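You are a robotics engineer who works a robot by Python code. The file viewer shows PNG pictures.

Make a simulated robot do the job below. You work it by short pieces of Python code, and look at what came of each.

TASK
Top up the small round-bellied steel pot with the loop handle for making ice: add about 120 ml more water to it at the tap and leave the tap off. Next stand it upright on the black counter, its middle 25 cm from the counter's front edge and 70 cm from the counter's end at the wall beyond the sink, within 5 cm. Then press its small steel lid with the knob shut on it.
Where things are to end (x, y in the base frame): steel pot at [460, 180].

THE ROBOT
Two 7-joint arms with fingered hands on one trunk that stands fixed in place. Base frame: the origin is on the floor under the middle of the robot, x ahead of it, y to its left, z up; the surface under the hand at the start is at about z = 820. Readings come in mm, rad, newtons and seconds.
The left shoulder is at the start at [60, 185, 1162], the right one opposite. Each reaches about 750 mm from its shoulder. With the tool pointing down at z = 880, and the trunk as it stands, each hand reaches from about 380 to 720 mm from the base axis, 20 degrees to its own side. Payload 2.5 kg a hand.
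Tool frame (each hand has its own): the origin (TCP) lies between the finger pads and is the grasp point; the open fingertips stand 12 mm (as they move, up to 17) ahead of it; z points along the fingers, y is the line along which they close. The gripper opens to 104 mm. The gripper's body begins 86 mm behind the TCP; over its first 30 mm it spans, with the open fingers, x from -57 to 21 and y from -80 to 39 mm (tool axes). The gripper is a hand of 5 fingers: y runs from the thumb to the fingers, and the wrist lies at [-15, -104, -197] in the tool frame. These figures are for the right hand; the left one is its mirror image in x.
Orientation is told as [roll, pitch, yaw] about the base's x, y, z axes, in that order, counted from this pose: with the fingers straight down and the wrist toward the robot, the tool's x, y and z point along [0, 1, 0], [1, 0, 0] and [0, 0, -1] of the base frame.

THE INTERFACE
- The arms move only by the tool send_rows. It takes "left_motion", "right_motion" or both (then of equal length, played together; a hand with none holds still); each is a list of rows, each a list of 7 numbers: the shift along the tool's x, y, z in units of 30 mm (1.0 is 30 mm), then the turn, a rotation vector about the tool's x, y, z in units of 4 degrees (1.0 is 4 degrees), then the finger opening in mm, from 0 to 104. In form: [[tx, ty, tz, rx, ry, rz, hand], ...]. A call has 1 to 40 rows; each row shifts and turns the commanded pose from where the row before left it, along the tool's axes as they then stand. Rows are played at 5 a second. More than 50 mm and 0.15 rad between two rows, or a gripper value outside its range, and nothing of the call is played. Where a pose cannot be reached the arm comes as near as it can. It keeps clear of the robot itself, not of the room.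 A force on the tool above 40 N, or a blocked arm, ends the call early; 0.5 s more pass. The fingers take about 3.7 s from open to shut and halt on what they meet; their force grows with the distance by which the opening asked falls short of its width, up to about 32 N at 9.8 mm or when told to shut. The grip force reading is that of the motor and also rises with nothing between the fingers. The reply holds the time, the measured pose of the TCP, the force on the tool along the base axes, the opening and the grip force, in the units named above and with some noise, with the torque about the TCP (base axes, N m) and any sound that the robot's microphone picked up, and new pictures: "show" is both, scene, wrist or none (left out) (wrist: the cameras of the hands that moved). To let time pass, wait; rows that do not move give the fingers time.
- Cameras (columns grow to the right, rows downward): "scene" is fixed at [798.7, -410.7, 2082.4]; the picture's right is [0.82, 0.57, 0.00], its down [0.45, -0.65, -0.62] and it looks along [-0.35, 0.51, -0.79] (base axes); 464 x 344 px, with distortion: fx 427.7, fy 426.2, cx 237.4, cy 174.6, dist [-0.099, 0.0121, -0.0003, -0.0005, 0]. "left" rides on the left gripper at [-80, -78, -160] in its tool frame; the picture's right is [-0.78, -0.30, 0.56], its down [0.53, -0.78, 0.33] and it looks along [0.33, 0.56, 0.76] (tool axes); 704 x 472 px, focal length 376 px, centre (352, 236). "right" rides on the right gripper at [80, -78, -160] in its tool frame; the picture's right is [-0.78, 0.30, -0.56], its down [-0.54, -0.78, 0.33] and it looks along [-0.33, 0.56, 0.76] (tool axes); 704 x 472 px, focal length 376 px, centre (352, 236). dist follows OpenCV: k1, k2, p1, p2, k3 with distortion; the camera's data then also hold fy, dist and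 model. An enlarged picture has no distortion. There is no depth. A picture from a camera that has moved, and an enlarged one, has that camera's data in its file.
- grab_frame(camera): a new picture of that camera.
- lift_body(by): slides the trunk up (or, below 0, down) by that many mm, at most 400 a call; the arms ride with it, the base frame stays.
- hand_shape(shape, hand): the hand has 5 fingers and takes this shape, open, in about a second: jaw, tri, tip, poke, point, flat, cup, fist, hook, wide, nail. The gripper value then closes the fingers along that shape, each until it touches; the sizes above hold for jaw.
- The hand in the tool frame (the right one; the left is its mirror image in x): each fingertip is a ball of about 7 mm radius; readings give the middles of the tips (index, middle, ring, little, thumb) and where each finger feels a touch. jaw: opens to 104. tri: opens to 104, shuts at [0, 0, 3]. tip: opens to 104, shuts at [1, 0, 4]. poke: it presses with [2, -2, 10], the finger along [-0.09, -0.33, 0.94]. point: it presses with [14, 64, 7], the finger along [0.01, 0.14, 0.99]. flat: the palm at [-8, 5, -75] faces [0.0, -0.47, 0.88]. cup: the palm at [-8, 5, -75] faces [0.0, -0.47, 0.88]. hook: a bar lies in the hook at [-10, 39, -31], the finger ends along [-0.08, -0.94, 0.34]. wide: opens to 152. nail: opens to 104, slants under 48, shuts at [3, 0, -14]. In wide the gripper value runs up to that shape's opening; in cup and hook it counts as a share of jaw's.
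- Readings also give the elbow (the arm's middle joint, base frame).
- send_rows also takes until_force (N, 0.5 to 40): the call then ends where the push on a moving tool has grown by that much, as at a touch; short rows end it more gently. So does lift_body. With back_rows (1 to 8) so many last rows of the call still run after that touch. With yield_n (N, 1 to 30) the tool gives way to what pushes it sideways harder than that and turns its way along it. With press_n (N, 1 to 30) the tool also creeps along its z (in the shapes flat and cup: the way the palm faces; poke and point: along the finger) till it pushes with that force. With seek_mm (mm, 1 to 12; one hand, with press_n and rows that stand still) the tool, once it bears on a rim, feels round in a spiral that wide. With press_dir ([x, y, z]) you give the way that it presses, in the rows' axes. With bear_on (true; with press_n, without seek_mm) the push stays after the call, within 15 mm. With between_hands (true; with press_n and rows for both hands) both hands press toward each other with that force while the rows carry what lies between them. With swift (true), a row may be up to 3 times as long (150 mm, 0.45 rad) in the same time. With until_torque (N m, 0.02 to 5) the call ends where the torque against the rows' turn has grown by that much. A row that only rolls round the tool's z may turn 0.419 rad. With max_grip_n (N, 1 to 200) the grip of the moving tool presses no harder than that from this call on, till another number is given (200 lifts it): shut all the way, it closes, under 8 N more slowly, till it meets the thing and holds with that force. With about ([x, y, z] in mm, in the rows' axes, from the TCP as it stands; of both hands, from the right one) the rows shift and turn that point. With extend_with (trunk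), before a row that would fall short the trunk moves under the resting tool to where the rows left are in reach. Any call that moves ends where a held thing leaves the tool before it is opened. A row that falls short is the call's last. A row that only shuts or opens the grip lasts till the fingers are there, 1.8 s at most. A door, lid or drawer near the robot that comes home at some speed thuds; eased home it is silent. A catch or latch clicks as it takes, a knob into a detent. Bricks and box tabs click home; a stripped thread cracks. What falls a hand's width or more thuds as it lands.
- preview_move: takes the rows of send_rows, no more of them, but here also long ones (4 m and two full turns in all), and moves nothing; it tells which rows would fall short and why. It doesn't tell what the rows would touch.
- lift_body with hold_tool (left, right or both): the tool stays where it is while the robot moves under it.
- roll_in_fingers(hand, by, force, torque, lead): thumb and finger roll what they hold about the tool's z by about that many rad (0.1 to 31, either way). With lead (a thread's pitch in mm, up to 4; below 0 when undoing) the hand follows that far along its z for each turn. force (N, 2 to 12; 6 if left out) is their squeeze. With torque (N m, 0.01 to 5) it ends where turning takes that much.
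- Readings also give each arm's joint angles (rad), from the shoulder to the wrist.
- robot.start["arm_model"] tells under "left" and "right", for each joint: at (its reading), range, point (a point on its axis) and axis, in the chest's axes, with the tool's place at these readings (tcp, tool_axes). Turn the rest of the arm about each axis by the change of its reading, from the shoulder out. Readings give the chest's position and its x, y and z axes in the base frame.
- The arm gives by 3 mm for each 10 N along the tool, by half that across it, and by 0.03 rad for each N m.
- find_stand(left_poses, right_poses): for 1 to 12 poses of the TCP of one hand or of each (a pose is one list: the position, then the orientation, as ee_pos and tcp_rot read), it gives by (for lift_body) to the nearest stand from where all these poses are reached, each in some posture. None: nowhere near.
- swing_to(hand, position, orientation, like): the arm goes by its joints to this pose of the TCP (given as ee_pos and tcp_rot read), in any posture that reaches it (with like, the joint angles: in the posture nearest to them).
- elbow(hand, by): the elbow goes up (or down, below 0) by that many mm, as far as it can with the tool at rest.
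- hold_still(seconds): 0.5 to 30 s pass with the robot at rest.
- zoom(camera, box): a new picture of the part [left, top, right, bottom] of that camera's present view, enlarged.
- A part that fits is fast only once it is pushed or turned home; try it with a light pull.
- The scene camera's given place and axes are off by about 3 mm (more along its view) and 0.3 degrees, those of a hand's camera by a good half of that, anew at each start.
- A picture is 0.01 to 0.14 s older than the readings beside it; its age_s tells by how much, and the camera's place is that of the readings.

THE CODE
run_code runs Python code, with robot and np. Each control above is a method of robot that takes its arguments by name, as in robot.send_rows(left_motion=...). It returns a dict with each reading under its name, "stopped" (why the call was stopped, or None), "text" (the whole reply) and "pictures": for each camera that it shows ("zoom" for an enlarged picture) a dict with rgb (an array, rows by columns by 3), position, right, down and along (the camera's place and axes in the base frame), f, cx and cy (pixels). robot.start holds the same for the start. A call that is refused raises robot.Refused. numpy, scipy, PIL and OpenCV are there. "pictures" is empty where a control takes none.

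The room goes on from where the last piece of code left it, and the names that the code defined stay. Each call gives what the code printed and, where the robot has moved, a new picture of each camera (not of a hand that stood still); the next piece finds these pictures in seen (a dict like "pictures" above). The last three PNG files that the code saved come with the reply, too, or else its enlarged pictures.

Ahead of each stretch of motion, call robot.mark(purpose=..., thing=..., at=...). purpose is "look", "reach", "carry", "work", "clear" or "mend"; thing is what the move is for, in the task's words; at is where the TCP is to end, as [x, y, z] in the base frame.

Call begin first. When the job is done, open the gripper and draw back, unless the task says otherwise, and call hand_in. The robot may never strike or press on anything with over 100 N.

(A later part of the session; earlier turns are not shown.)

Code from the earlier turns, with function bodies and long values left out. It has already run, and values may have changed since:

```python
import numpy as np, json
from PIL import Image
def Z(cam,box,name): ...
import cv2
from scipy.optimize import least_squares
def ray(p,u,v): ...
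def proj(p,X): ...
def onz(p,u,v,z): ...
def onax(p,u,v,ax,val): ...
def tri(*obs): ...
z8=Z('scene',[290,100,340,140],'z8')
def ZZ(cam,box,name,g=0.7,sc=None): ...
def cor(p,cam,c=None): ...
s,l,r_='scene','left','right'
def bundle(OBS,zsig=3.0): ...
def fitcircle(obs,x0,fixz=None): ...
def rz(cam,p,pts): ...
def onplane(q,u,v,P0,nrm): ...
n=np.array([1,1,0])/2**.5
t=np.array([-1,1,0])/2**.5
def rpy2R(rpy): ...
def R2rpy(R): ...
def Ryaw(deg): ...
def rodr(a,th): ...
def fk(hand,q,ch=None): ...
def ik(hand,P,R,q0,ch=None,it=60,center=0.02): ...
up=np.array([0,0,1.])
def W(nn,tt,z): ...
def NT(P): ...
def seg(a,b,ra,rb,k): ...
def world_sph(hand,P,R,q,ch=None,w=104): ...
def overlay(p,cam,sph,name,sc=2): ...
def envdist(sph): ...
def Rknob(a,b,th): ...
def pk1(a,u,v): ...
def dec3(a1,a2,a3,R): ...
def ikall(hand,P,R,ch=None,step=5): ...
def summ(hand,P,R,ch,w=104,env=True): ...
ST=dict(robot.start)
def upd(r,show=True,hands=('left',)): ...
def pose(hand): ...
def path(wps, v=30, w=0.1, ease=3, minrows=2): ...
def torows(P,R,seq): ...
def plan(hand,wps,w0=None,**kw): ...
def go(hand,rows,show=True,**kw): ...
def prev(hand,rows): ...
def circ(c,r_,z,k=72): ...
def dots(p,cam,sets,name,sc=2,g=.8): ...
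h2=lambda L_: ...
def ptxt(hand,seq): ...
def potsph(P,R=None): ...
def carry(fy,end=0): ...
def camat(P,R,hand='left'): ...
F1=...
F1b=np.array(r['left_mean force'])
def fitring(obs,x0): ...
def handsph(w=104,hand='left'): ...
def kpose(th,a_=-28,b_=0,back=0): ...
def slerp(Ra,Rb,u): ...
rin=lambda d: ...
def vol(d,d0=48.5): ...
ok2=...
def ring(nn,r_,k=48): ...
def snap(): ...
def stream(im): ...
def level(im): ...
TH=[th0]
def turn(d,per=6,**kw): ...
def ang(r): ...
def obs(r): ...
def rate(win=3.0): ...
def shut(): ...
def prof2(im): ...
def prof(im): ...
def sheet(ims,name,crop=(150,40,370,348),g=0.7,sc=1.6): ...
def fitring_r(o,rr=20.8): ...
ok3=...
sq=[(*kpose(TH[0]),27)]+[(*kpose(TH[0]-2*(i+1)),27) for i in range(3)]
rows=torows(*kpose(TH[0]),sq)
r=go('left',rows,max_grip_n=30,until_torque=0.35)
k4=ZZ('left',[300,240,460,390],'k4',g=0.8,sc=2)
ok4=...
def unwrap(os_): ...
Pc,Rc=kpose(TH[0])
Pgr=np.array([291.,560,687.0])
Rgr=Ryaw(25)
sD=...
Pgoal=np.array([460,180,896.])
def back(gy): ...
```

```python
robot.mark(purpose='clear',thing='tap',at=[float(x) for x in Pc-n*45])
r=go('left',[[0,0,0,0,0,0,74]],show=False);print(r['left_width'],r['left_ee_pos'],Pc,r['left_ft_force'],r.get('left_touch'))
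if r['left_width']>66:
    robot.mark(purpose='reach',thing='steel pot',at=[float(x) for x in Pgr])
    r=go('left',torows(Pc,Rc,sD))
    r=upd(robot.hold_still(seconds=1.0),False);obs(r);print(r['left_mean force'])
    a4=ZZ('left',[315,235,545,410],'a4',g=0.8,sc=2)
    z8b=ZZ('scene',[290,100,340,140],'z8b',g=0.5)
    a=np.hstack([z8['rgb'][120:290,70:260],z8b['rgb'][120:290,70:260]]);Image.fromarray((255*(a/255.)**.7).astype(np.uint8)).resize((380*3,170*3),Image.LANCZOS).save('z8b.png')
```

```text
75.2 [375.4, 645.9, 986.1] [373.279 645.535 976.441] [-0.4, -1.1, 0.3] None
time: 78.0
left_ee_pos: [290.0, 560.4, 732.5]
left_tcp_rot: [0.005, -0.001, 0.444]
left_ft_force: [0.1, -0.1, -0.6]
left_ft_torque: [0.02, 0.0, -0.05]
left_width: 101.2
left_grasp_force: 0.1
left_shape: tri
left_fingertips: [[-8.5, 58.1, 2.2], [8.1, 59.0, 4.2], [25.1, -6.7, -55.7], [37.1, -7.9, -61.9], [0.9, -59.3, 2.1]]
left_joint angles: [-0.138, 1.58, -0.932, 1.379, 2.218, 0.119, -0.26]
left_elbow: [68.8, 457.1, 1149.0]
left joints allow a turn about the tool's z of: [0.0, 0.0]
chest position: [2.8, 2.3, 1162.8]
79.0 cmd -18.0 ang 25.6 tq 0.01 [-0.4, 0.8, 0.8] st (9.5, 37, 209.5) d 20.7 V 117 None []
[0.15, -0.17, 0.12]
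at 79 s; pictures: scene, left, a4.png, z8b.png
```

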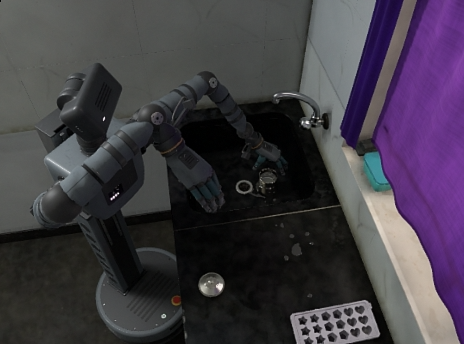

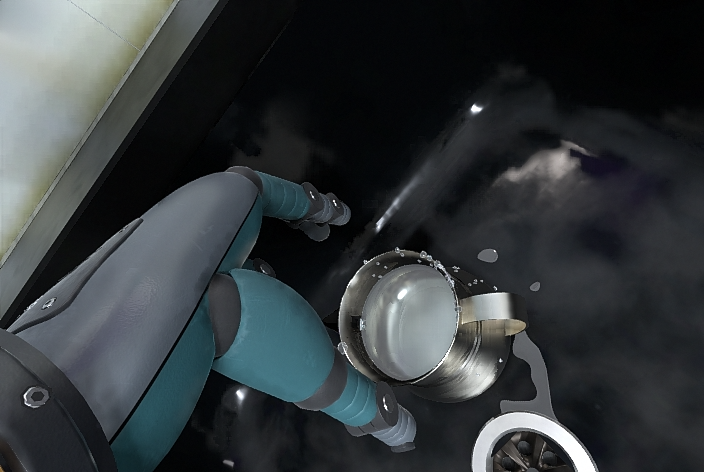

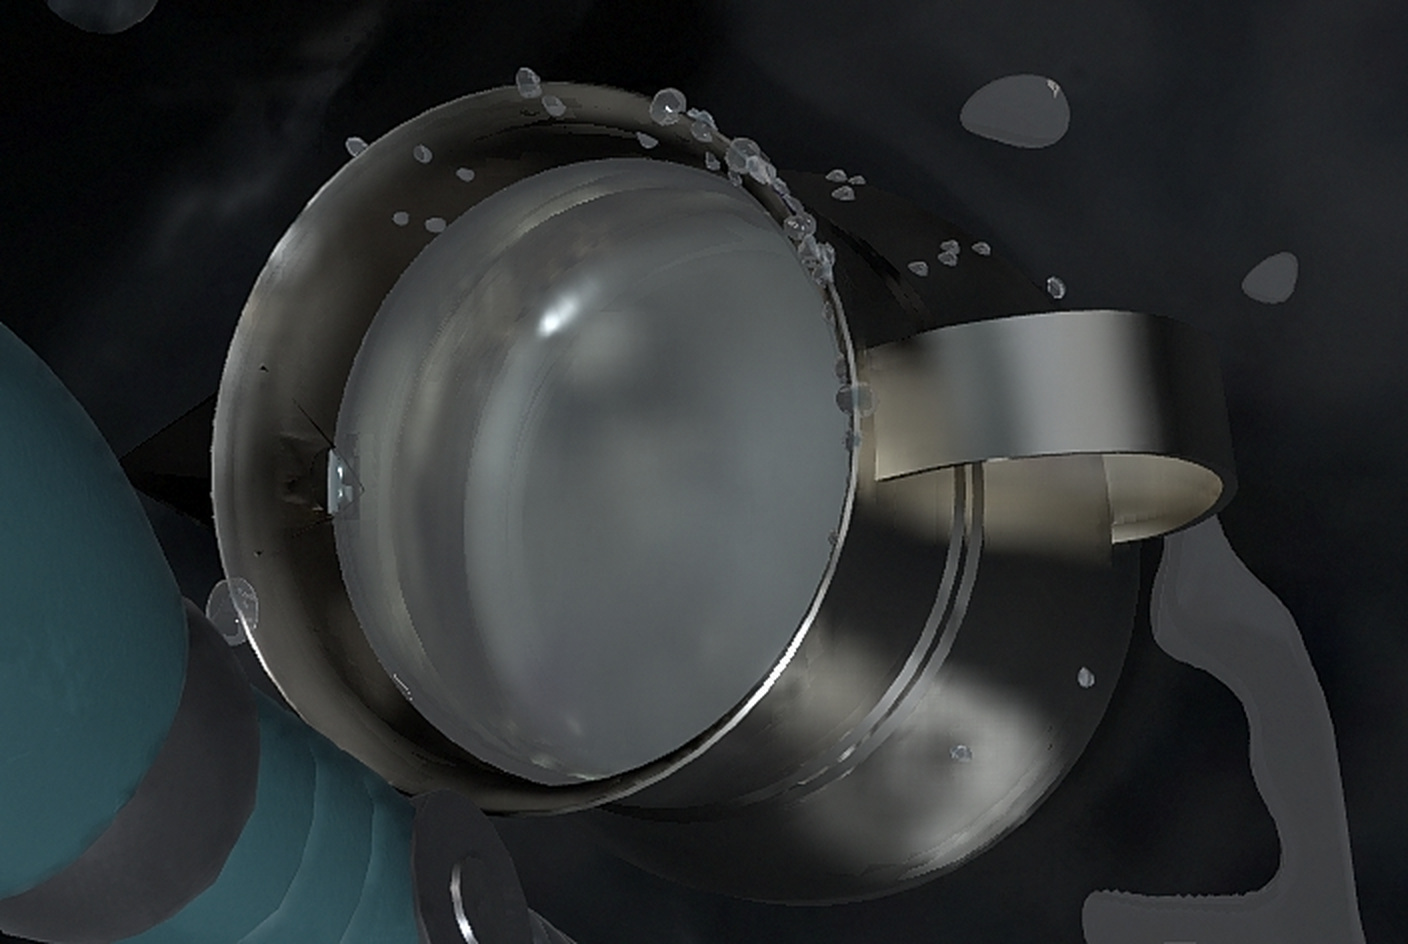

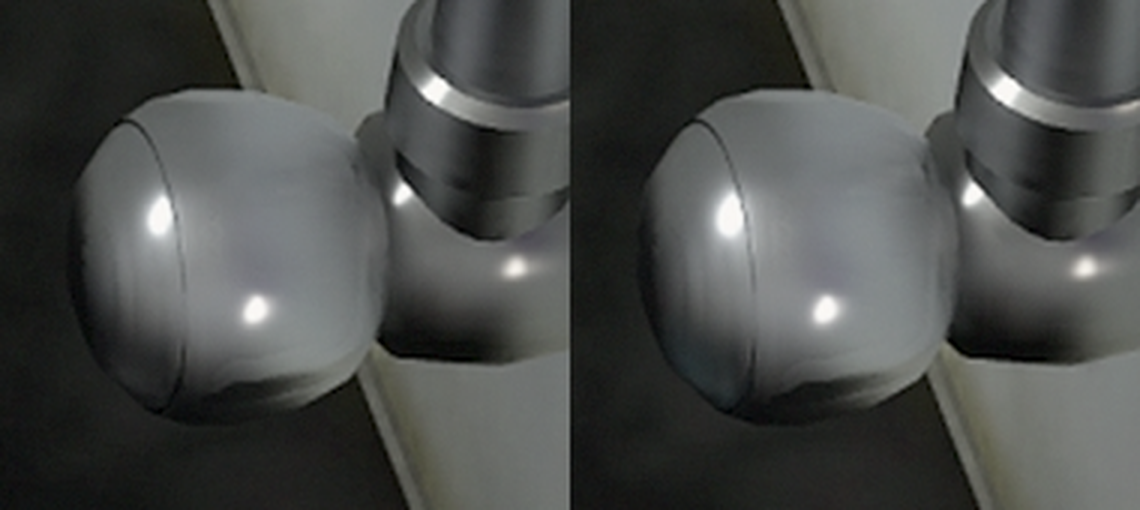

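```python
f_=fitcircle([(l,a4,h2([(212,470),(240,325),(330,178),(440,102),(610,88),(846,330),(857,480),(825,605),(740,720),(520,814),(300,716),(255,652)]))],[290,560,700.2,39],fixz=700.2);print(f_)
C=f_[0][:2]
print('water',rz(l,a4,h2([(630,158),(530,176),(440,230),(370,325),(336,440),(345,570),(390,675),(470,752),(560,785)])))
Pgr=np.r_[C,686.8]-Rgr[:,0]*0.3
robot.mark(purpose='reach',thing='steel pot',at=[float(x) for x in Pgr])
rows,seq=plan('left',[(Pgr,Rgr,98)],w0=104,v=18,ease=2)
rows+=[[0,0,0,0,0,0,50]]
r=go('left',rows,max_grip_n=24)
Pgr,_=pose('left')
if sum(x is not None for x in r.get('left_touch',[]))>=3 and r['left_grasp_force']>18:
    robot.mark(purpose='carry',thing='steel pot',at=[460.,180.,896.])
    rows,seq=plan('left',[(Pgr+[0,0,25],Rgr,50)],v=10,ease=2)
    r=go('left',rows,show=False)
    robot.hold_still(seconds=0.5)
    r=upd(robot.hold_still(seconds=5.0));print('before',F1,F1b)
    g3=ZZ('left',[275,205,515,410],'g3',g=0.9,sc=1)
```

```text
(array([292.2, 557.6, 700.2,  38.7]), np.float64(0.2))
water (array([111.6, 892.6]), np.float64(0.0))
time: 81.7
left_ee_pos: [295.2, 557.8, 684.6]
left_tcp_rot: [-0.005, -0.002, 0.432]
left_ft_force: [0.2, -0.5, 0.2]
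left_ft_torque: [0.04, -0.13, 0.01]
left_width: 65.9
left_grasp_force: 24.0
left_shape: tri
left_fingertips: [[-8.9, 38.3, 4.3], [8.8, 39.2, 3.5], [24.1, -7.9, -60.9], [35.7, -8.3, -66.6], [-1.4, -40.7, 2.8]]
left_touch: [[-6.8, 35.1, 4.2], [9.1, 35.4, 3.5], -, -, [-0.7, -36.0, -0.9]]
left_joint angles: [-0.208, 1.353, -0.728, 1.182, 2.035, 0.028, -0.271]
left_elbow: [59.6, 446.0, 1088.8]
left joints allow a turn about the tool's z of: [0.0, 0.0]
chest position: [2.9, 2.2, 1162.8]
time: 89.3
left_ee_pos: [294.6, 558.2, 711.3]
left_tcp_rot: [0.004, 0.003, 0.432]
left_ft_force: [-1.0, 0.1, -4.7]
left_mean force: [-0.01, -0.06, -4.53]
left_ft_torque: [0.0, 0.01, 0.02]
left_width: 62.1
left_grasp_force: 23.9
left_shape: tri
left_fingertips: [[-9.4, 40.3, 3.8], [9.6, 40.3, 3.7], [24.0, -3.6, -66.3], [36.9, -5.4, -71.5], [0.0, -40.6, 2.8]]
left_touch: [[-7.0, 36.0, 4.1], [8.7, 34.8, 4.1], -, -, [0.3, -36.1, 0.3]]
left_joint angles: [-0.103, 1.489, -0.925, 1.302, 2.232, 0.087, -0.344]
left_elbow: [66.9, 451.7, 1124.0]
chest position: [3.4, 3.7, 1163.7]
before [-0.09  0.19 -3.23] [-0.1   0.02 -3.19]
at 89 s; pictures: scene, left, g3.png
```

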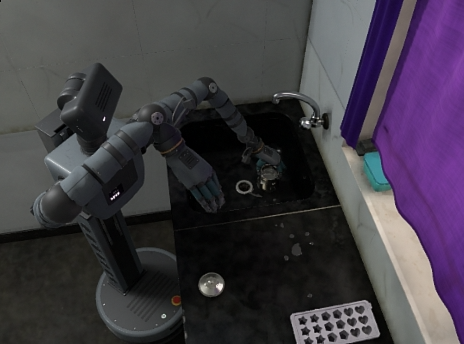

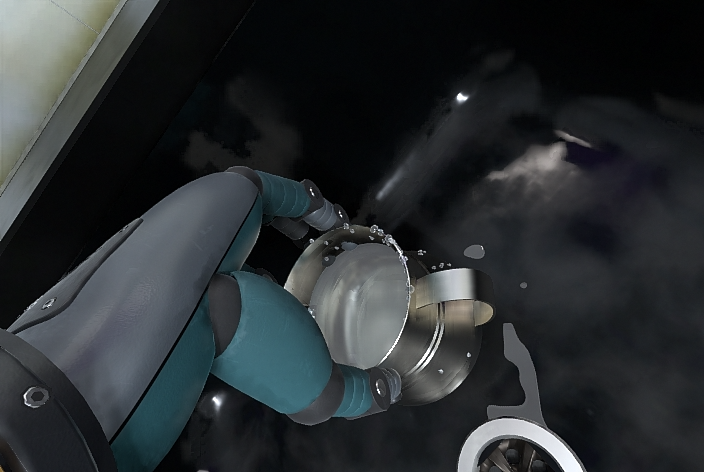

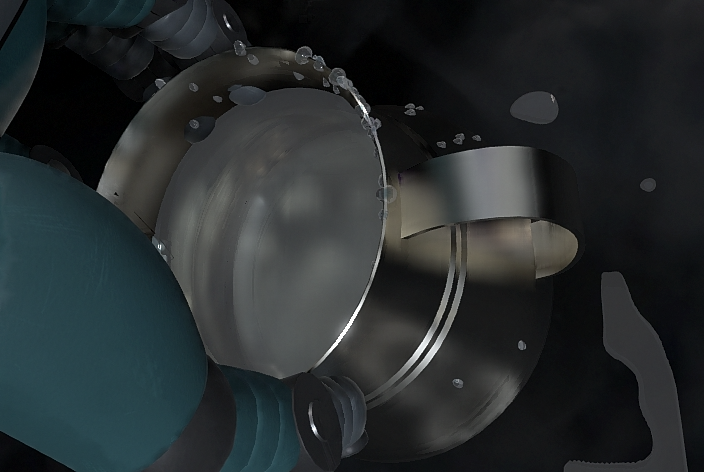

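```python
def rz(cam,p,pts,x0):
    q=cor(p,cam)
    def res(x): return [np.linalg.norm(onz(q,u,v,x[1])[:2]-C)-x[0] for u,v in pts]
    so=least_squares(res,x0);return so.x.round(1),np.std(so.fun).round(2)
w_=rz(l,a4,h2([(630,158),(530,176),(440,230),(370,325),(336,440),(345,570),(390,675),(470,752),(560,785)]),[36,680]);print(w_,vol(700.2-w_[0][1]))
P_,R_=pose('left')
for gy in (-55,-45,-40,-35):
    f=lambda u:Ryaw(25+(gy-25)*u)
    wps=[(W(578,160,820),f(.1),50),(W(540,85,915),f(.35),50),(W(490,-75,940),f(.75),50),(Pgoal+[-6,11,24],f(.98),50),(Pgoal+[0,0,7],f(1),50)]
    rows,sE=plan('left',wps,v=22,w=0.075,ease=5)
    print(gy,len(sE),ptxt('left',sE[:39]+[(Pgoal+[0,0,-5],f(1),50)]))
    if gy==-45:
        rowsE=rows;print([envdist(potsph(p))['counter'] for p,_,_ in sE]);print([envdist(world_sph('left',p,r,None))['tap'] for p,r,_ in sE])
        RS=world_sph('right',*pose('right'),ST['right_joint angles'])
        for p,r,_ in sE[-12::3]+sE[-1:]:
            out=[]
            for o in ikall('left',p,r,None,10):
                if 20<=o[0]<=70 and o[1][1]>1.5 and o[1][5]<0:
                    LS=world_sph('left',p,r,o[1]);out.append((o[0],int((np.linalg.norm(LS[:,None,:3]-RS[None,:,:3],axis=2)-LS[:,None,3]-RS[None,:,3]).min())))
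            print(p.round(),out)
```

```text
(array([ 35.5, 679.5]), np.float64(0.21)) 116.91966492250828
-55 31 every row is in reach
-45 31 every row is in reach
[26, 32, 43, 53, 57, 62, 67, 74, 80, 86, 95, 89, 85, 72, 58, 46, 38, 36, 38, 40, 42, 42, 41, 40, 37, 33, 27, 21, 13, 7, 5]
[167, 162, 153, 141, 127, 113, 101, 91, 83, 77, 70, 67, 67, 72, 79, 87, 96, 105, 116, 129, 142, 157, 172, 189, 206, 223, 240, 252, 259, 262, 263]
[379. 330. 938.] [(20, 200), (30, 227), (40, 244), (50, 244), (60, 244), (70, 244)]
[409. 275. 939.] [(20, 174), (30, 204), (40, 208), (50, 208), (60, 208), (70, 208)]
[439. 219. 931.] [(30, 177), (40, 182), (50, 182), (60, 182), (70, 182)]
[458. 184. 911.] [(30, 162), (40, 178), (50, 178), (60, 178)]
[460. 180. 903.] [(30, 161), (40, 183), (50, 183), (60, 183)]
-40 31 every row is in reach
-35 31 every row is in reach
at 89 s; pictures: scene
```

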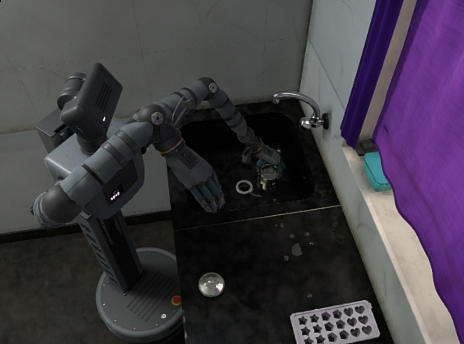

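```python
gy=-45;f=lambda u:Ryaw(25+(gy-25)*u)
Pgoal=np.array([459,179,893.5])
wps=[(W(578,160,820),f(.1),50),(W(540,85,915),f(.35),50),(W(490,-75,938),f(.75),50),(Pgoal+[-6,11,24],f(.98),50),(Pgoal+[0,0,7],f(1),50)]
rows,sE=plan('left',wps,v=22,w=0.075,ease=5)
tx=ptxt('left',sE);print(tx)
if tx.startswith('every'):
    robot.mark(purpose='carry',thing='steel pot',at=[float(x) for x in Pgoal])
    r=go('left',rows)
    if r['stopped'] is None and np.linalg.norm(pose('left')[0]-Pgoal-[0,0,7])<7:
        rows=[[0,0,2/30,0,0,0,50]]*8
        r=go('left',rows,until_force=4.5)
```

```text
every row is in reach
time: 96.0
left_ee_pos: [462.0, 179.5, 900.9]
left_tcp_rot: [-0.005, -0.005, -0.78]
left_ft_force: [0.2, -0.9, -5.0]
left_ft_torque: [0.07, 0.0, -0.02]
left_width: 62.1
left_grasp_force: 24.6
left_shape: tri
left_fingertips: [[-9.4, 40.3, 3.8], [9.6, 40.3, 3.7], [24.0, -3.6, -66.3], [36.9, -5.4, -71.5], [0.0, -40.6, 2.8]]
left_touch: [[-7.0, 35.8, 3.8], [8.6, 34.2, 4.4], -, -, [0.4, -35.7, 0.0]]
left_joint angles: [-0.944, 2.344, 0.431, 1.854, 2.152, -0.216, -0.335]
left_elbow: [226.8, 371.9, 1261.9]
left joints allow a turn about the tool's z of: [0.698, 0.0]
chest position: [3.7, 1.5, 1161.9]
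time: 97.7
left_ee_pos: [461.6, 178.6, 893.8]
left_tcp_rot: [-0.005, -0.005, -0.782]
left_ft_force: [0.3, 0.4, -2.8]
left_ft_torque: [-0.03, -0.05, -0.01]
left_width: 61.8
left_grasp_force: 23.9
left_shape: tri
left_fingertips: [[-9.4, 40.3, 3.8], [9.1, 38.8, 4.1], [24.0, -3.6, -66.3], [36.9, -5.4, -71.5], [0.0, -40.6, 2.8]]
left_touch: [[-6.9, 35.6, 3.7], [8.6, 35.2, 3.9], -, -, [0.2, -36.3, 0.3]]
left_joint angles: [-0.967, 2.349, 0.433, 1.847, 2.145, -0.201, -0.333]
left_elbow: [229.3, 371.7, 1253.7]
left joints allow a turn about the tool's z of: [0.175, 0.0]
chest position: [3.5, 1.3, 1161.9]
stopped in row 6 (left hand): the force on the tool changed by as much as was asked; the commanded pose now lies on the row's line, as far along as the tool got
at 98 s; pictures: scene, left
```

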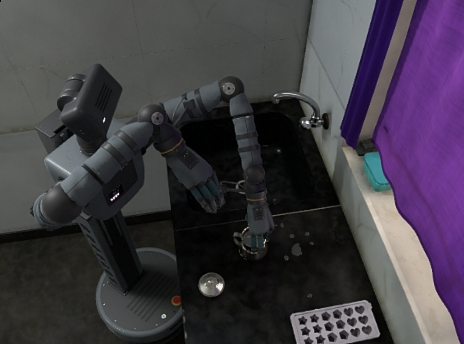

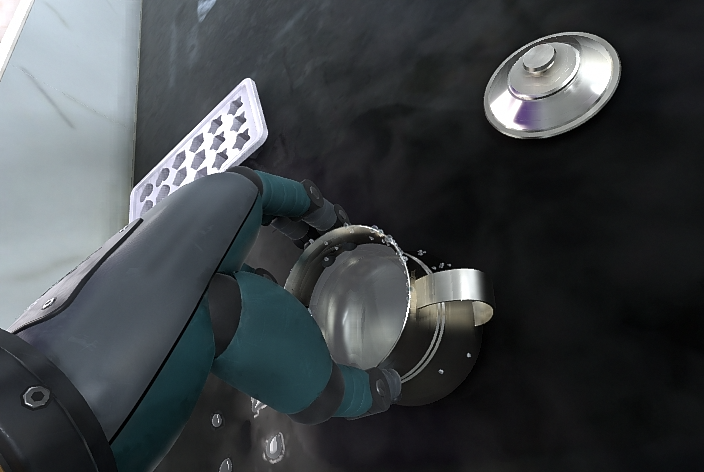

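```python
Pput,Rput=pose('left')
g4=ZZ('left',[275,205,515,410],'g4',g=0.9,sc=1)
m1=ZZ('left',[470,20,640,150],'m1',g=1.0,sc=2)
Plid=np.array([425.4,1.7,852.])
for ly in (-45,-55,-65,-75,-85):
  for py in (-45,-60):
    sq=[(Pput+[0,0,40],Rput,95),(np.array([445,90,930.]),Ryaw((ly-45)/2),70),(Plid+[0,0,30],Ryaw(ly),45),(Plid,Ryaw(ly),45),(Plid+[0,5,70],Ryaw(ly),0),(np.array([450,130,960.]),Ryaw(py),0),(np.array([461,179,955.]),Ryaw(py),0),(np.array([461,179,925.]),Ryaw(py),0)]
    print(ly,py,ptxt('left',sq))
```

```text
-45 -45 left hand would fall short: row 3, 4, 5 (row 3: joint 1, 2 at its end (1 is at the shoulder); short by 50.0 mm and 0.0 rad; another posture of the arm reaches the last pose; with extend_with the robot looks for a place from which the rows are in reach)
-45 -60 left hand would fall short: row 3, 4, 5 (row 3: joint 1, 2 at its end (1 is at the shoulder); short by 50.0 mm and 0.0 rad; another posture of the arm reaches the last pose; with extend_with the robot looks for a place from which the rows are in reach)
-55 -45 left hand would fall short: row 3, 4, 5 (row 3: joint 1, 2 at its end (1 is at the shoulder); short by 47.0 mm and 0.052 rad; another posture of the arm reaches the last pose; with extend_with the robot looks for a place from which the rows are in reach)
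-55 -60 left hand would fall short: row 3, 4, 5 (row 3: joint 1, 2 at its end (1 is at the shoulder); short by 47.0 mm and 0.052 rad; another posture of the arm reaches the last pose; with extend_with the robot looks for a place from which the rows are in reach)
-65 -45 left hand would fall short: row 3, 4, 5 (row 3: joint 1, 2 at its end (1 is at the shoulder); short by 49.0 mm and 0.07 rad; another posture of the arm reaches the last pose; with extend_with the robot looks for a place from which the rows are in reach)
-65 -60 left hand would fall short: row 3, 4, 5 (row 3: joint 1, 2 at its end (1 is at the shoulder); short by 49.0 mm and 0.07 rad; another posture of the arm reaches the last pose; with extend_with the robot looks for a place from which the rows are in reach)
-75 -45 left hand would fall short: row 3, 4, 5 (row 3: joint 1, 2 at its end (1 is at the shoulder); short by 53.0 mm and 0.14 rad; another posture of the arm reaches the last pose; with extend_with the robot looks for a place from which the rows are in reach)
-75 -60 left hand would fall short: row 3, 4, 5 (row 3: joint 1, 2 at its end (1 is at the shoulder); short by 53.0 mm and 0.14 rad; another posture of the arm reaches the last pose; with extend_with the robot looks for a place from which the rows are in reach)
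-85 -45 left hand would fall short: row 3, 4, 5, 6 (row 3: joint 1, 2 at its end (1 is at the shoulder); short by 59.0 mm and 0.209 rad; another posture of the arm reaches the last pose; with extend_with the robot looks for a place from which the rows are in reach)
-85 -60 left hand would fall short: row 3, 4, 5 (row 3: joint 1, 2 at its end (1 is at the shoulder); short by 59.0 mm and 0.209 rad; another posture of the arm reaches the last pose; with extend_with the robot looks for a place from which the rows are in reach)
at 98 s; pictures: scene, g4.png, m1.png
```

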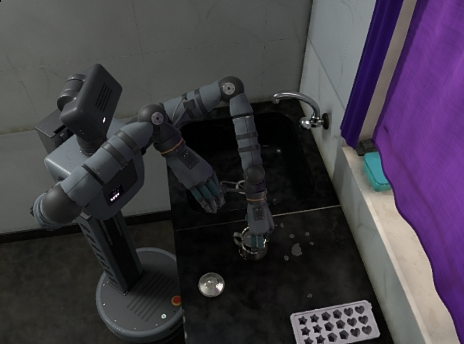

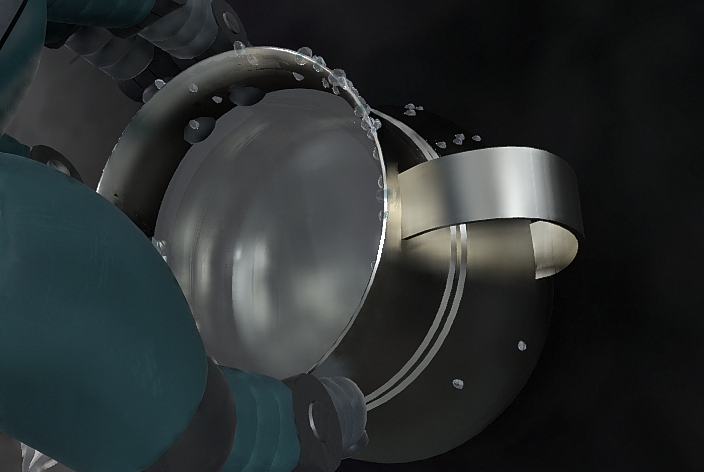

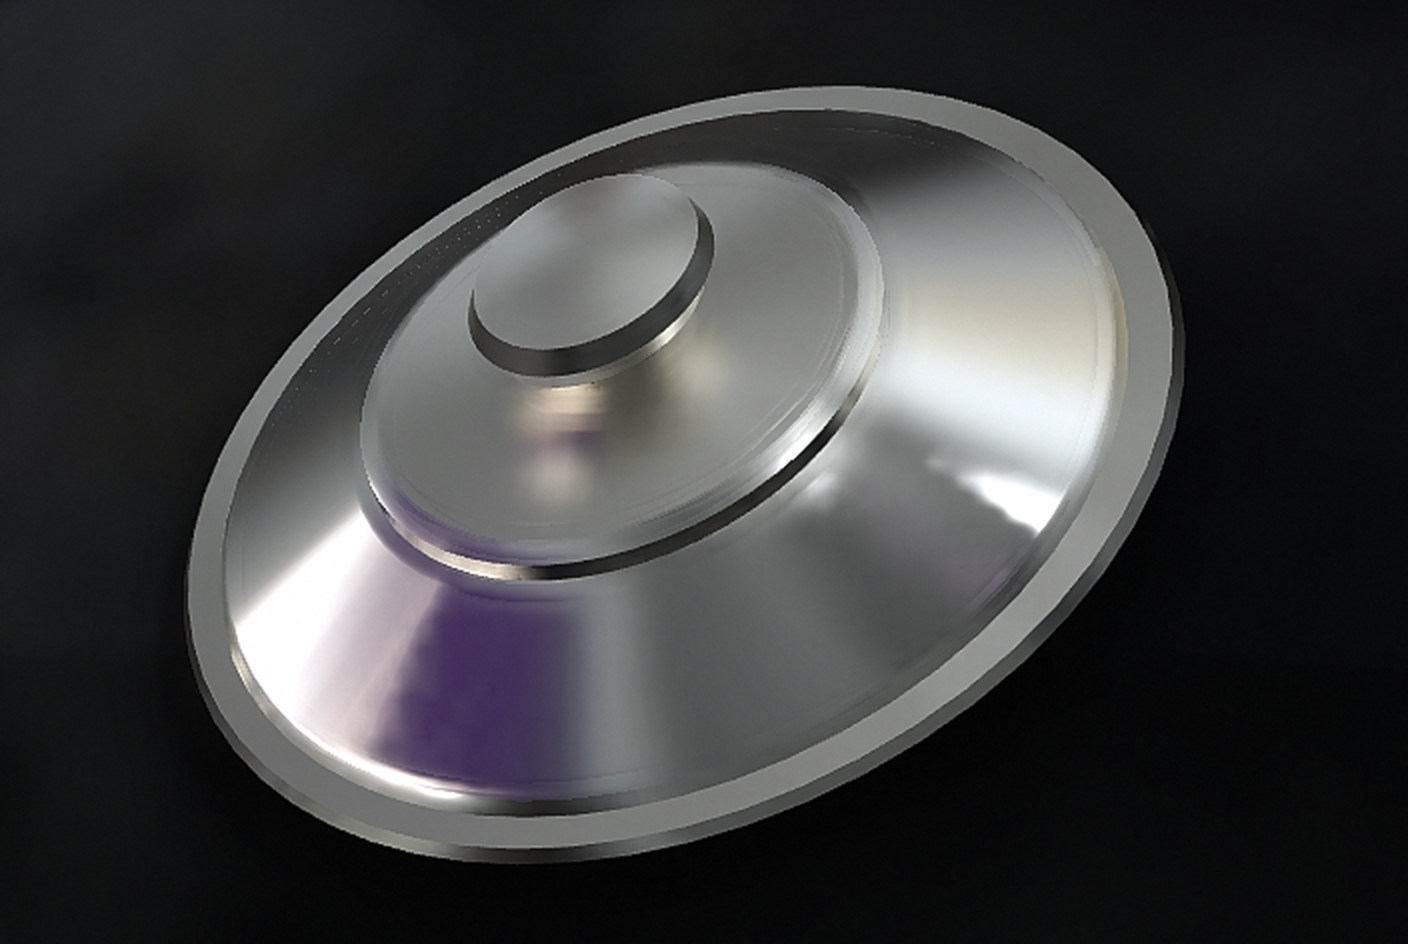

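```python
f_=fitcircle([(l,m1,h2([(189,590),(230,430),(370,260),(600,135),(840,86),(1030,120),(1140,220),(1173,340),(1120,520),(960,700),(750,810),(520,849),(330,810),(220,705)]))],[425,2,827.5,40],fixz=827.5);print(f_)
C=f_[0][:2]
print('rim low',rz(l,m1,h2([(1185,350),(1135,525),(970,712),(755,824),(520,864),(325,822)]),[40,825]))
print('cone base',rz(l,m1,h2([(222,590),(820,110),(1128,330),(950,668),(530,816),(300,748)]),[36,827]))
print('step',rz(l,m1,h2([(360,440),(400,530),(540,573),(700,528),(830,425),(884,290),(840,190),(420,300)]),[21,840]))
print('knob top',rz(l,m1,h2([(472,300),(495,338),(545,350),(620,328),(680,277),(700,225),(680,188),(630,174),(560,190),(505,228)]),[9,853]))
print('knob wide',rz(l,m1,h2([(468,325),(490,362),(550,377),(630,352),(690,303),(714,245)]),[10,851]))
print('stem base',[ (z,[np.linalg.norm(onz(cor(m1,l),u/2,v/2,z)[:2]-C).round(1) for u,v in [(520,380),(560,388),(620,373),(675,335),(700,300)]]) for z in (841,843,845,847,849)])
Cp=np.array([461,180.])
for ly,py in ((0,0),(10,20),(20,30),(20,45),(30,45),(40,55),(45,45)):
    sq=[(Plid+[-10,10,150],Ryaw(ly),70),(Plid+[0,0,30],Ryaw(ly),45),(Plid,Ryaw(ly),45),(Plid+[0,5,70],Ryaw(ly),0),(np.array([450,130,960.]),Ryaw(py),0),(np.r_[Cp,955.],Ryaw(py),0),(np.r_[Cp,925.],Ryaw(py),0)]
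    print(ly,py,ptxt('right',sq))
    print('     ',summ('right',np.r_[Cp,930.],Ryaw(py),None,env=False))
```

```text
(array([425.4,  -0.8, 827.5,  40.3]), np.float64(0.26))
rim low (array([ 40.9, 825.8]), np.float64(0.12))
cone base (array([ 37.2, 827.6]), np.float64(0.29))
step (array([ 20.9, 840.7]), np.float64(0.2))
knob top (array([  8.7, 853.6]), np.float64(0.09))
knob wide (array([  9.5, 851.4]), np.float64(0.1))
stem base [(841, [np.float64(7.3), np.float64(4.2), np.float64(1.8), np.float64(5.2), np.float64(8.1)]), (843, [np.float64(7.0), np.float64(4.8), np.float64(3.5), np.float64(5.4), np.float64(7.6)]), (845, [np.float64(7.1), np.float64(6.0), np.float64(5.3), np.float64(6.2), np.float64(7.6)]), (847, [np.float64(7.7), np.float64(7.4), np.float64(7.1), np.float64(7.4), np.float64(8.0)]), (849, [np.float64(8.7), np.float64(8.9), np.float64(8.9), np.float64(8.8), np.float64(8.7)])]
0 0 every row is in reach
       | -1: ph 60..130 best 90 m0.10 [ 1.5 -0.3 -1.6  1.2  0.9 -1.5  1.5] | 1: ph 60..130 best 90 m0.10 [ 1.5 -0.3 -1.6  1.2 -2.3  1.5 -1.6]
10 20 every row is in reach
       | -1: ph 40..150 best 90 m0.24 [ 1.5 -0.2 -1.6  1.3  0.9 -1.3  1.2] | 1: ph 40..140 best 90 m0.24 [ 1.5 -0.2 -1.6  1.3 -2.2  1.3 -1.9]
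20 30 every row is in reach
       | -1: ph 30..160 best 90 m0.29 [ 1.5 -0.1 -1.6  1.3  1.  -1.1  1.1] | 1: ph 30..140 best 90 m0.29 [ 1.5 -0.1 -1.6  1.3 -2.2  1.1 -2.1]
20 45 every row is in reach
       | -1: ph 20..160 best 90 m0.35 [ 1.5 -0.1 -1.6  1.3  1.1 -1.   0.7] | 1: ph 20..150 best 90 m0.35 [ 1.5 -0.1 -1.6  1.3 -2.   1.  -2.4]
30 45 every row is in reach
       | -1: ph 20..160 best 90 m0.35 [ 1.5 -0.1 -1.6  1.3  1.1 -1.   0.7] | 1: ph 20..150 best 90 m0.35 [ 1.5 -0.1 -1.6  1.3 -2.   1.  -2.4]
40 55 every row is in reach
       | -1: ph 20..170 best 90 m0.36 [ 1.5 -0.  -1.6  1.3  1.3 -0.9  0.4] | 1: ph 30..170 best 80 m0.34 [ 1.6 -0.  -1.8  1.3 -1.8  0.8 -2.7]
45 45 every row is in reach
       | -1: ph 20..160 best 90 m0.35 [ 1.5 -0.1 -1.6  1.3  1.1 -1.   0.7] | 1: ph 20..150 best 90 m0.35 [ 1.5 -0.1 -1.6  1.3 -2.   1.  -2.4]
at 98 s; pictures: scene
```

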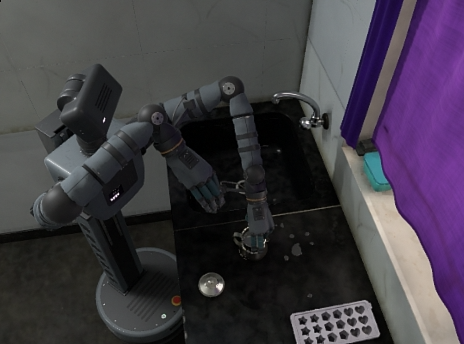

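```python
Pback=np.array([405,355,965.]);Rl=Ryaw(25);Plid=np.array([425.4,1.2,853.5])
print(proj(camat(Pback,Ryaw(-45)),np.r_[Cp,908]),envdist(world_sph('left',Pback,Ryaw(-45),None)))
robot.mark(purpose='reach',thing='steel lid',at=[float(x) for x in Plid])
upd(robot.hand_shape(shape='tri',hand='right'),False)
robot.mark(purpose='clear',thing='steel pot',at=[float(x) for x in Pback])
r=go('left',[[0,0,0.025,0,0,0,50],[0,0,0,0,0,0,96]],show=False);print(r['left_width'],r['stopped'],r.get('left_touch'))
rowsL,sL=plan('left',[(Pput+[0,0,32],Rput,96),(Pput+[-15,45,62],Rput,96),(Pback,Ryaw(-45),96)],v=22,ease=3)
rowsR,sR=plan('right',[(Plid+[-4,4,120],Ryaw(23),50),(Plid+[0,0,28],Rl,30)],w0=104,v=36,ease=3)
k=max(len(rowsL),len(rowsR));print(len(rowsL),len(rowsR))
rowsL+=[[0,0,0,0,0,0,96]]*(k-len(rowsL));rowsR+=[[0,0,0,0,0,0,30]]*(k-len(rowsR))
tx=robot.preview_move(left_motion=rowsL,right_motion=rowsR)['text'];print(tx)
if tx.startswith('every') and r['left_width']>88:
    robot.mark(purpose='reach',thing='steel lid',at=[float(x) for x in Plid])
    r=upd(robot.send_rows(left_motion=rowsL,right_motion=rowsR),True,('left','right'))
    m2=ZZ('right',[200,205,440,425],'m2',g=1.0,sc=2)
```

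```text
[[420.328  87.551]] {'counter': 134, 'wall': 200, 'tap': 87, 'knob': 212, 'stream': 158, 'view': -3}
95.6 None None
14 13
every row is in reach
left fingertips at the last pose, as now bent (base frame): [[439.0, 310.0, 961.0], [452.0, 322.0, 961.0], [419.0, 378.0, 1020.0], [426.0, 386.0, 1027.0], [366.0, 395.0, 962.0]]
right fingertips at the last pose, as now bent (base frame): [[474.0, 33.0, 879.0], [483.0, 18.0, 878.0], [429.0, -25.0, 937.0], [432.0, -36.0, 944.0], [371.0, -24.0, 880.0]]
time: 104.4
left_ee_pos: [407.3, 354.6, 964.7]
left_tcp_rot: [-0.003, -0.002, -0.783]
left_ft_force: [-0.5, 0.7, 1.0]
left_ft_torque: [-0.03, -0.03, 0.01]
left_width: 95.6
left_grasp_force: 0.1
left_shape: tri
left_fingertips: [[-10.0, 55.2, 3.8], [8.4, 56.1, 4.5], [25.1, -6.6, -54.9], [36.0, -7.5, -61.6], [0.2, -56.1, 2.0]]
left_joint angles: [-0.41, 1.614, 0.379, 1.698, 2.04, -1.03, -0.766]
left_elbow: [84.9, 453.3, 1170.8]
right_ee_pos: [423.7, 1.7, 881.7]
right_tcp_rot: [0.003, -0.001, 0.432]
right_ft_force: [-0.6, -0.4, 0.2]
right_ft_torque: [0.0, 0.01, 0.01]
right_width: 29.4
right_grasp_force: 0.1
right_shape: tri
right_fingertips: [[9.1, 22.7, 4.1], [-7.3, 22.1, 4.3], [-24.9, -6.3, -55.0], [-36.3, -8.2, -61.9], [0.0, -23.5, 3.9]]
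right_joint angles: [1.665, 0.48, -1.997, 2.028, -2.37, 0.997, -1.689]
right_elbow: [309.4, -296.4, 1178.7]
left joints allow a turn about the tool's z of: [2.269, -3.665]
right joints allow a turn about the tool's z of: [5.411, -0.524]
chest position: [3.8, 2.2, 1162.5]
at 104 s; pictures: scene, right, left, m2.png
```

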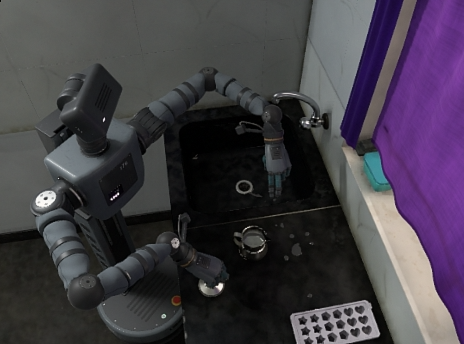

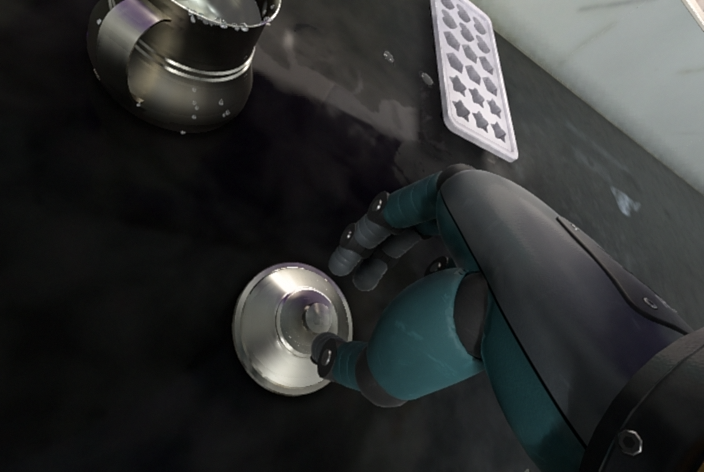

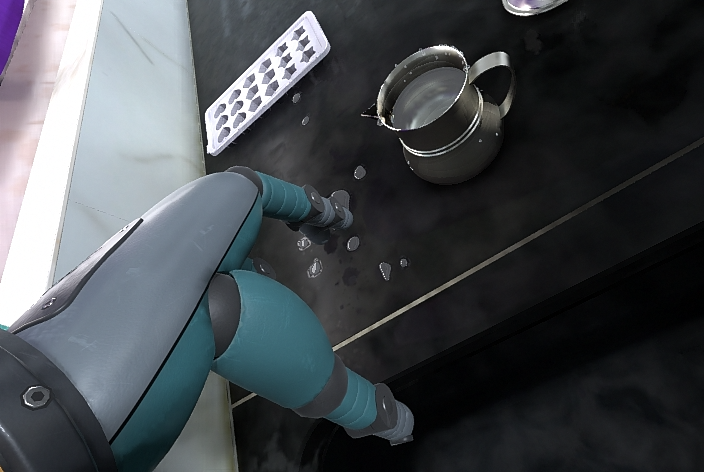

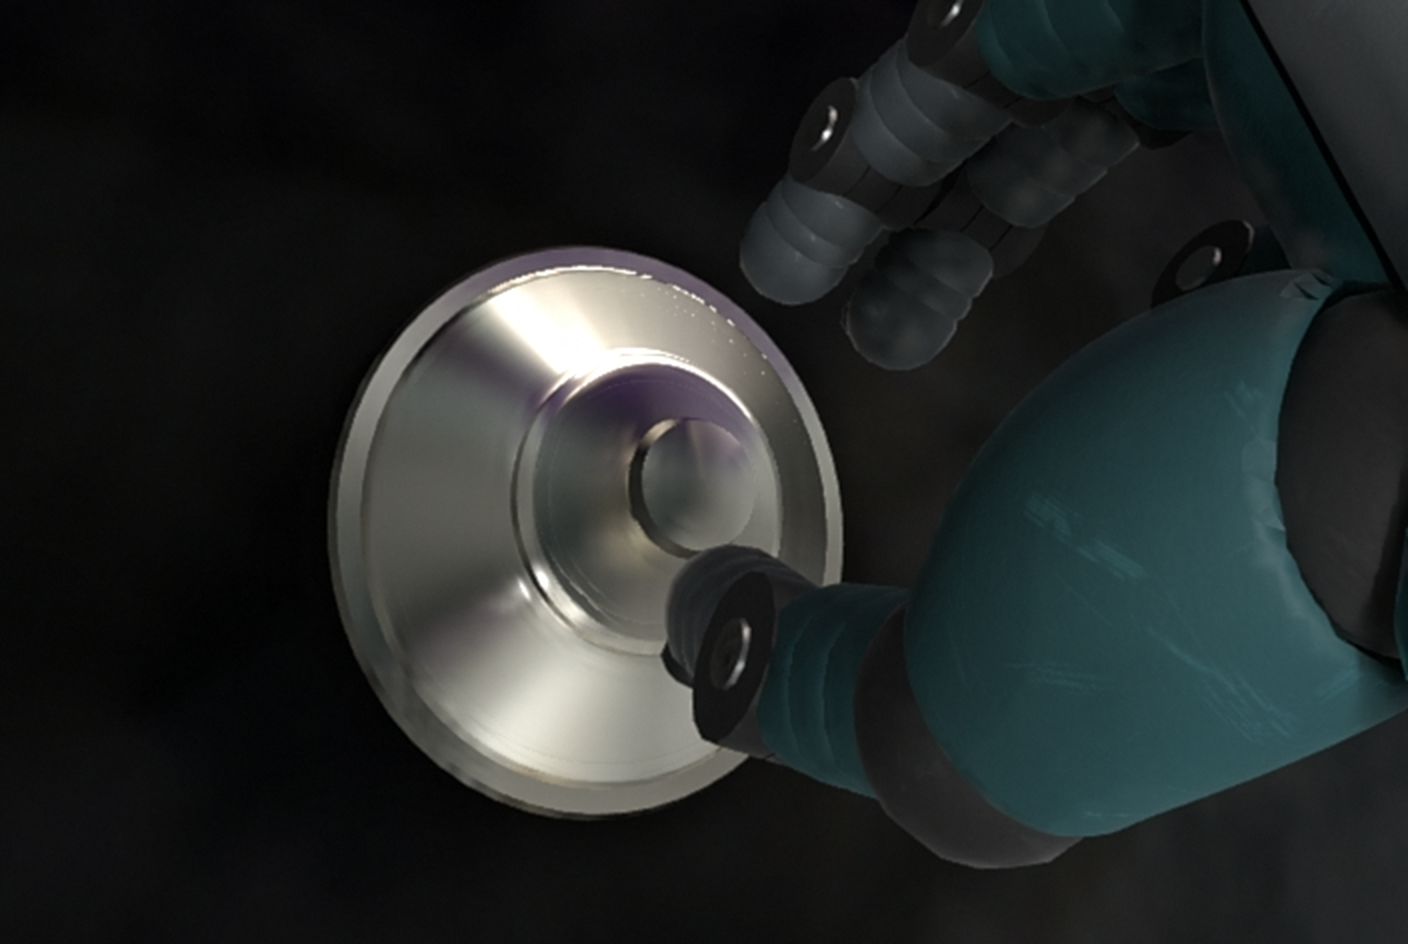

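```python
lidp=h2([(337,520),(360,390),(440,295),(575,245),(700,280),(800,380),(843,530),(690,792),(590,814),(470,783),(380,690),(345,590)])
f_=fitcircle([(r_,m2,lidp)],[425,2,827.5,40],fixz=827.5);print(f_)
k_=fitcircle([(r_,m2,h2([(641,480),(660,432),(695,418),(735,435),(755,485),(738,532),(695,549),(655,525)]))],[425,2,853.6,9],fixz=853.6);print(k_)
P_,R_=pose('right')
tips=np.array(ST['right_fingertips'])[[0,1,4]]@R_.T+P_;print(proj(cor(m2,r_),tips)*2)
Cl=(f_[0][:2]+k_[0][:2])/2
p1=ZZ('left',[350,30,530,195],'p1',g=0.9,sc=2)
p2=ZZ('scene',[225,218,285,265],'p2',g=0.7)
print(Cl,P_)
```

```text
(array([424.1,   0.6, 827.5,  40.6]), np.float64(0.28))
(array([424.3,   0.6, 853.6,   8.7]), np.float64(0.09))
[[786.77  255.693]
 [882.653 323.522]
 [722.045 627.921]]
[424.2   0.6] [423.7   1.7 881.7]
at 104 s; pictures: p1.png, p2.png
```

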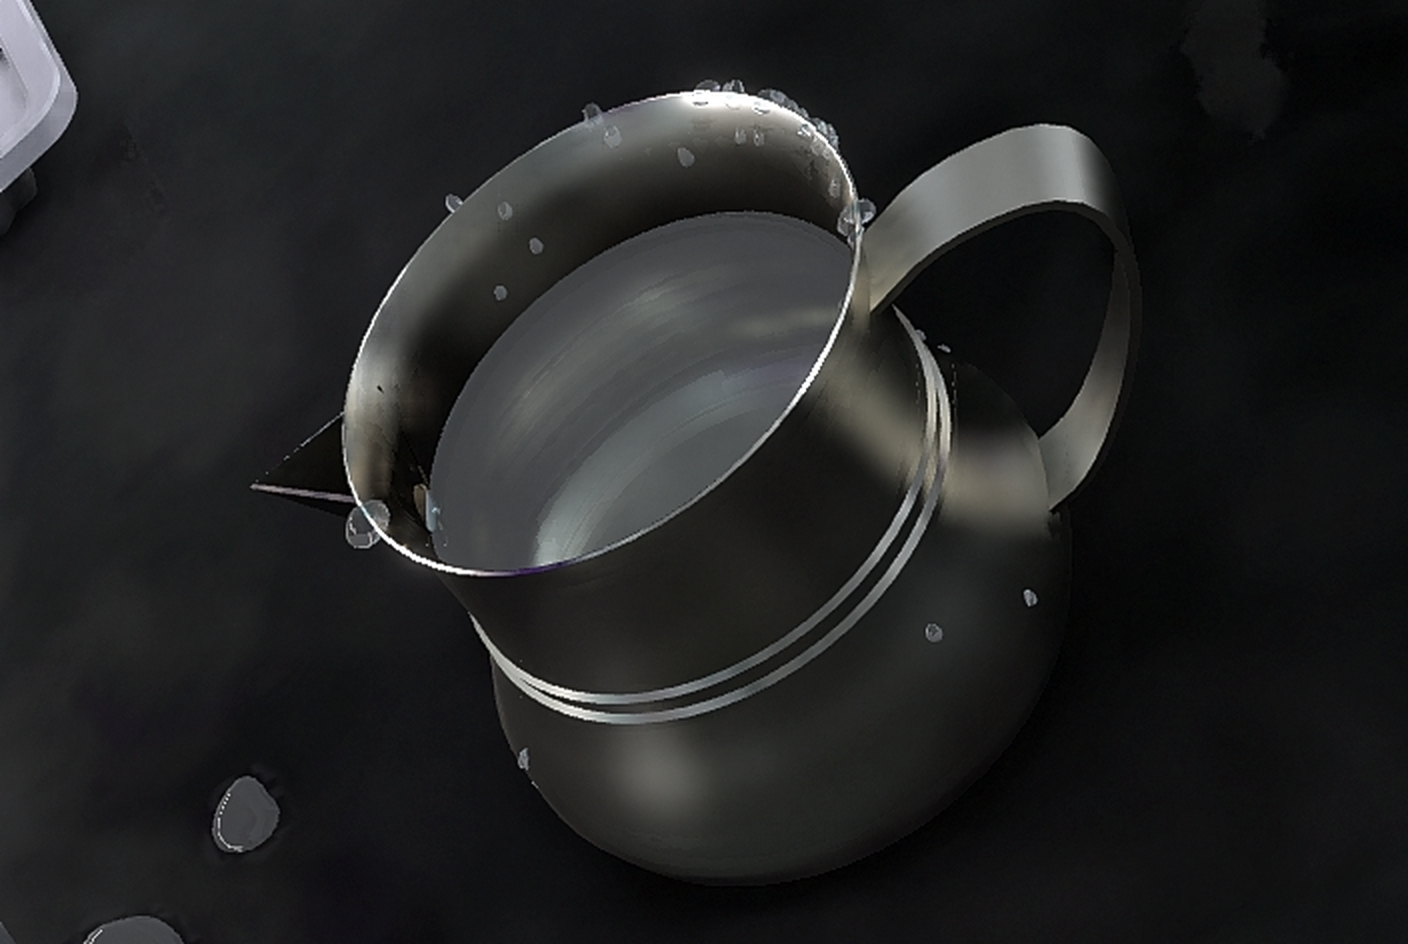

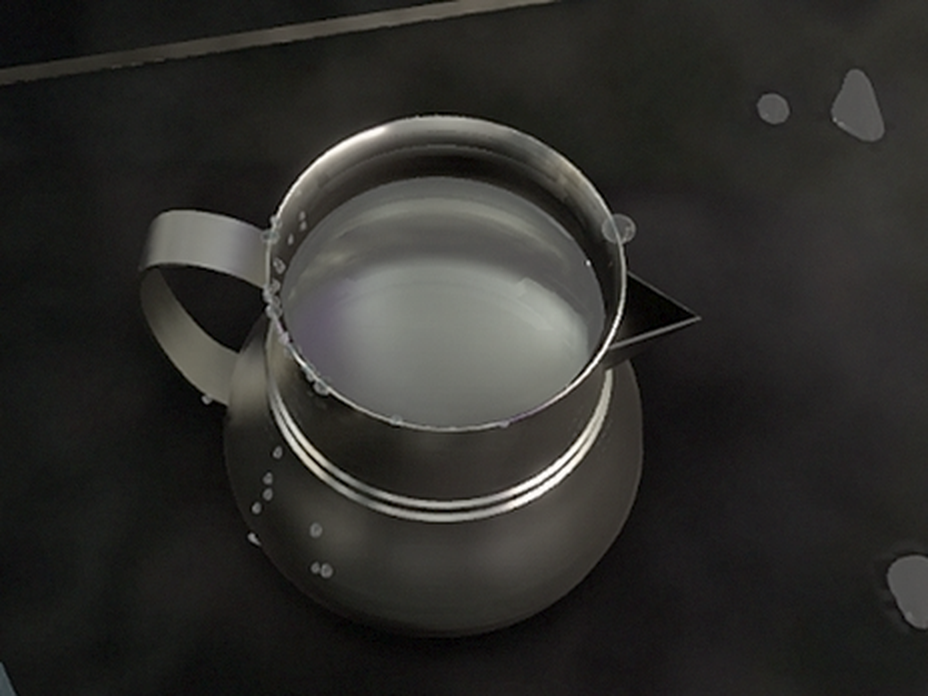

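```python
rimL=h2([(343,440),(375,315),(470,190),(560,132),(700,91),(853,190),(855,280),(810,385),(720,482),(600,552),(490,575),(410,556)])
rimS=h2([(266,270),(310,168),(440,114),(560,158),(626,285),(580,375),(450,431),(350,402)])
print(fitcircle([(l,p1,rimL)],[461,180,908.4,39],fixz=908.4),fitcircle([(s,p2,rimS)],[461,180,908.4,39],fixz=908.4))
Plid=np.r_[Cl,853.]+Rl[:,1]*1.0
robot.mark(purpose='reach',thing='steel lid',at=[float(x) for x in Plid])
P_,R_=pose('right')
sq=[(P_+(Plid+[0,0,4]-P_)*u,R_,29) for u in (.2,.4,.6,.8,1)]+[(Plid+[0,0,4-1.2*i],R_,29) for i in range(1,8)]
r=go('right',torows(P_,R_,sq),until_force=2.5)
```

```text
(array([464. , 177.6, 908.4,  39.1]), np.float64(0.27)) (array([461.9, 181.3, 908.4,  38.4]), np.float64(0.38))
time: 107.5
right_ee_pos: [425.5, 0.5, 852.0]
right_tcp_rot: [0.001, 0.0, 0.432]
right_ft_force: [-0.7, -0.6, 2.3]
right_ft_torque: [-0.02, 0.05, 0.02]
right_width: 28.5
right_grasp_force: 0.0
right_shape: tri
right_fingertips: [[8.9, 21.7, 3.9], [-7.2, 21.4, 4.6], [-24.9, -6.3, -55.0], [-36.3, -8.2, -61.9], [0.0, -23.5, 3.9]]
right_touch: [-, -, -, -, [-0.3, -22.1, 10.0]]
right_joint angles: [1.581, 0.463, -2.023, 1.972, -2.461, 0.967, -1.669]
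right_elbow: [307.4, -290.0, 1153.2]
right joints allow a turn about the tool's z of: [2.967, -0.524]
chest position: [2.8, 1.0, 1161.2]
stopped in row 12 (right hand): the force on the tool changed by as much as was asked; the commanded pose now lies on the row's line, as far along as the tool got
at 107 s; pictures: scene, right
```

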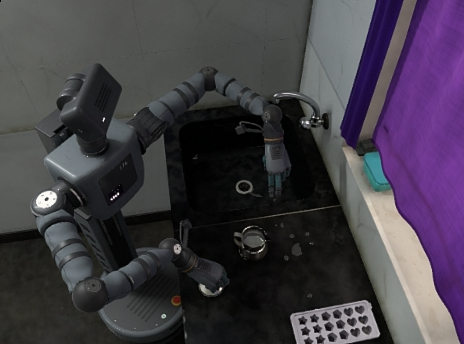

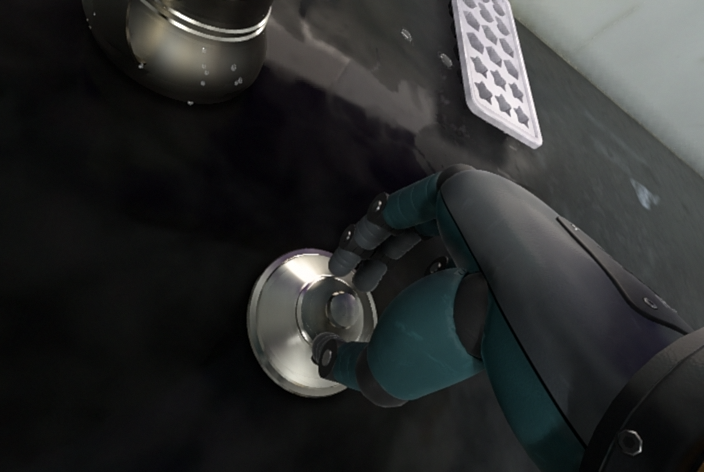

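```python
r=go('right',[[0,0,-2.0/30,0,0,0,25],[0,0,0,0,0,0,4],[0,0,0,0,0,0,4]],max_grip_n=16)
m3=ZZ('right',[200,205,440,425],'m3',g=1.0,sc=2)
```

```text
time: 108.7
right_ee_pos: [427.3, 1.3, 853.2]
right_tcp_rot: [0.003, 0.0, 0.43]
right_ft_force: [0.1, -0.7, -0.2]
right_mean force: [-0.02, -0.05, 0.13]
right_ft_torque: [0.02, -0.01, -0.03]
right_width: 19.3
right_grasp_force: 11.0
right_shape: tri
right_fingertips: [[7.9, 15.0, 3.6], [-8.6, 13.8, 2.1], [-25.4, -7.1, -61.7], [-36.3, -7.3, -68.3], [-0.5, -10.9, 0.5]]
right_touch: [[6.1, 11.1, 2.4], [-5.0, 9.9, 2.2], -, -, [1.2, -6.3, 0.6]]
right_joint angles: [1.587, 0.469, -2.023, 1.979, -2.461, 0.969, -1.669]
right_elbow: [308.6, -289.5, 1158.0]
right joints allow a turn about the tool's z of: [3.142, -0.524]
chest position: [3.3, 1.1, 1161.2]
at 109 s; pictures: scene, right, m3.png
```

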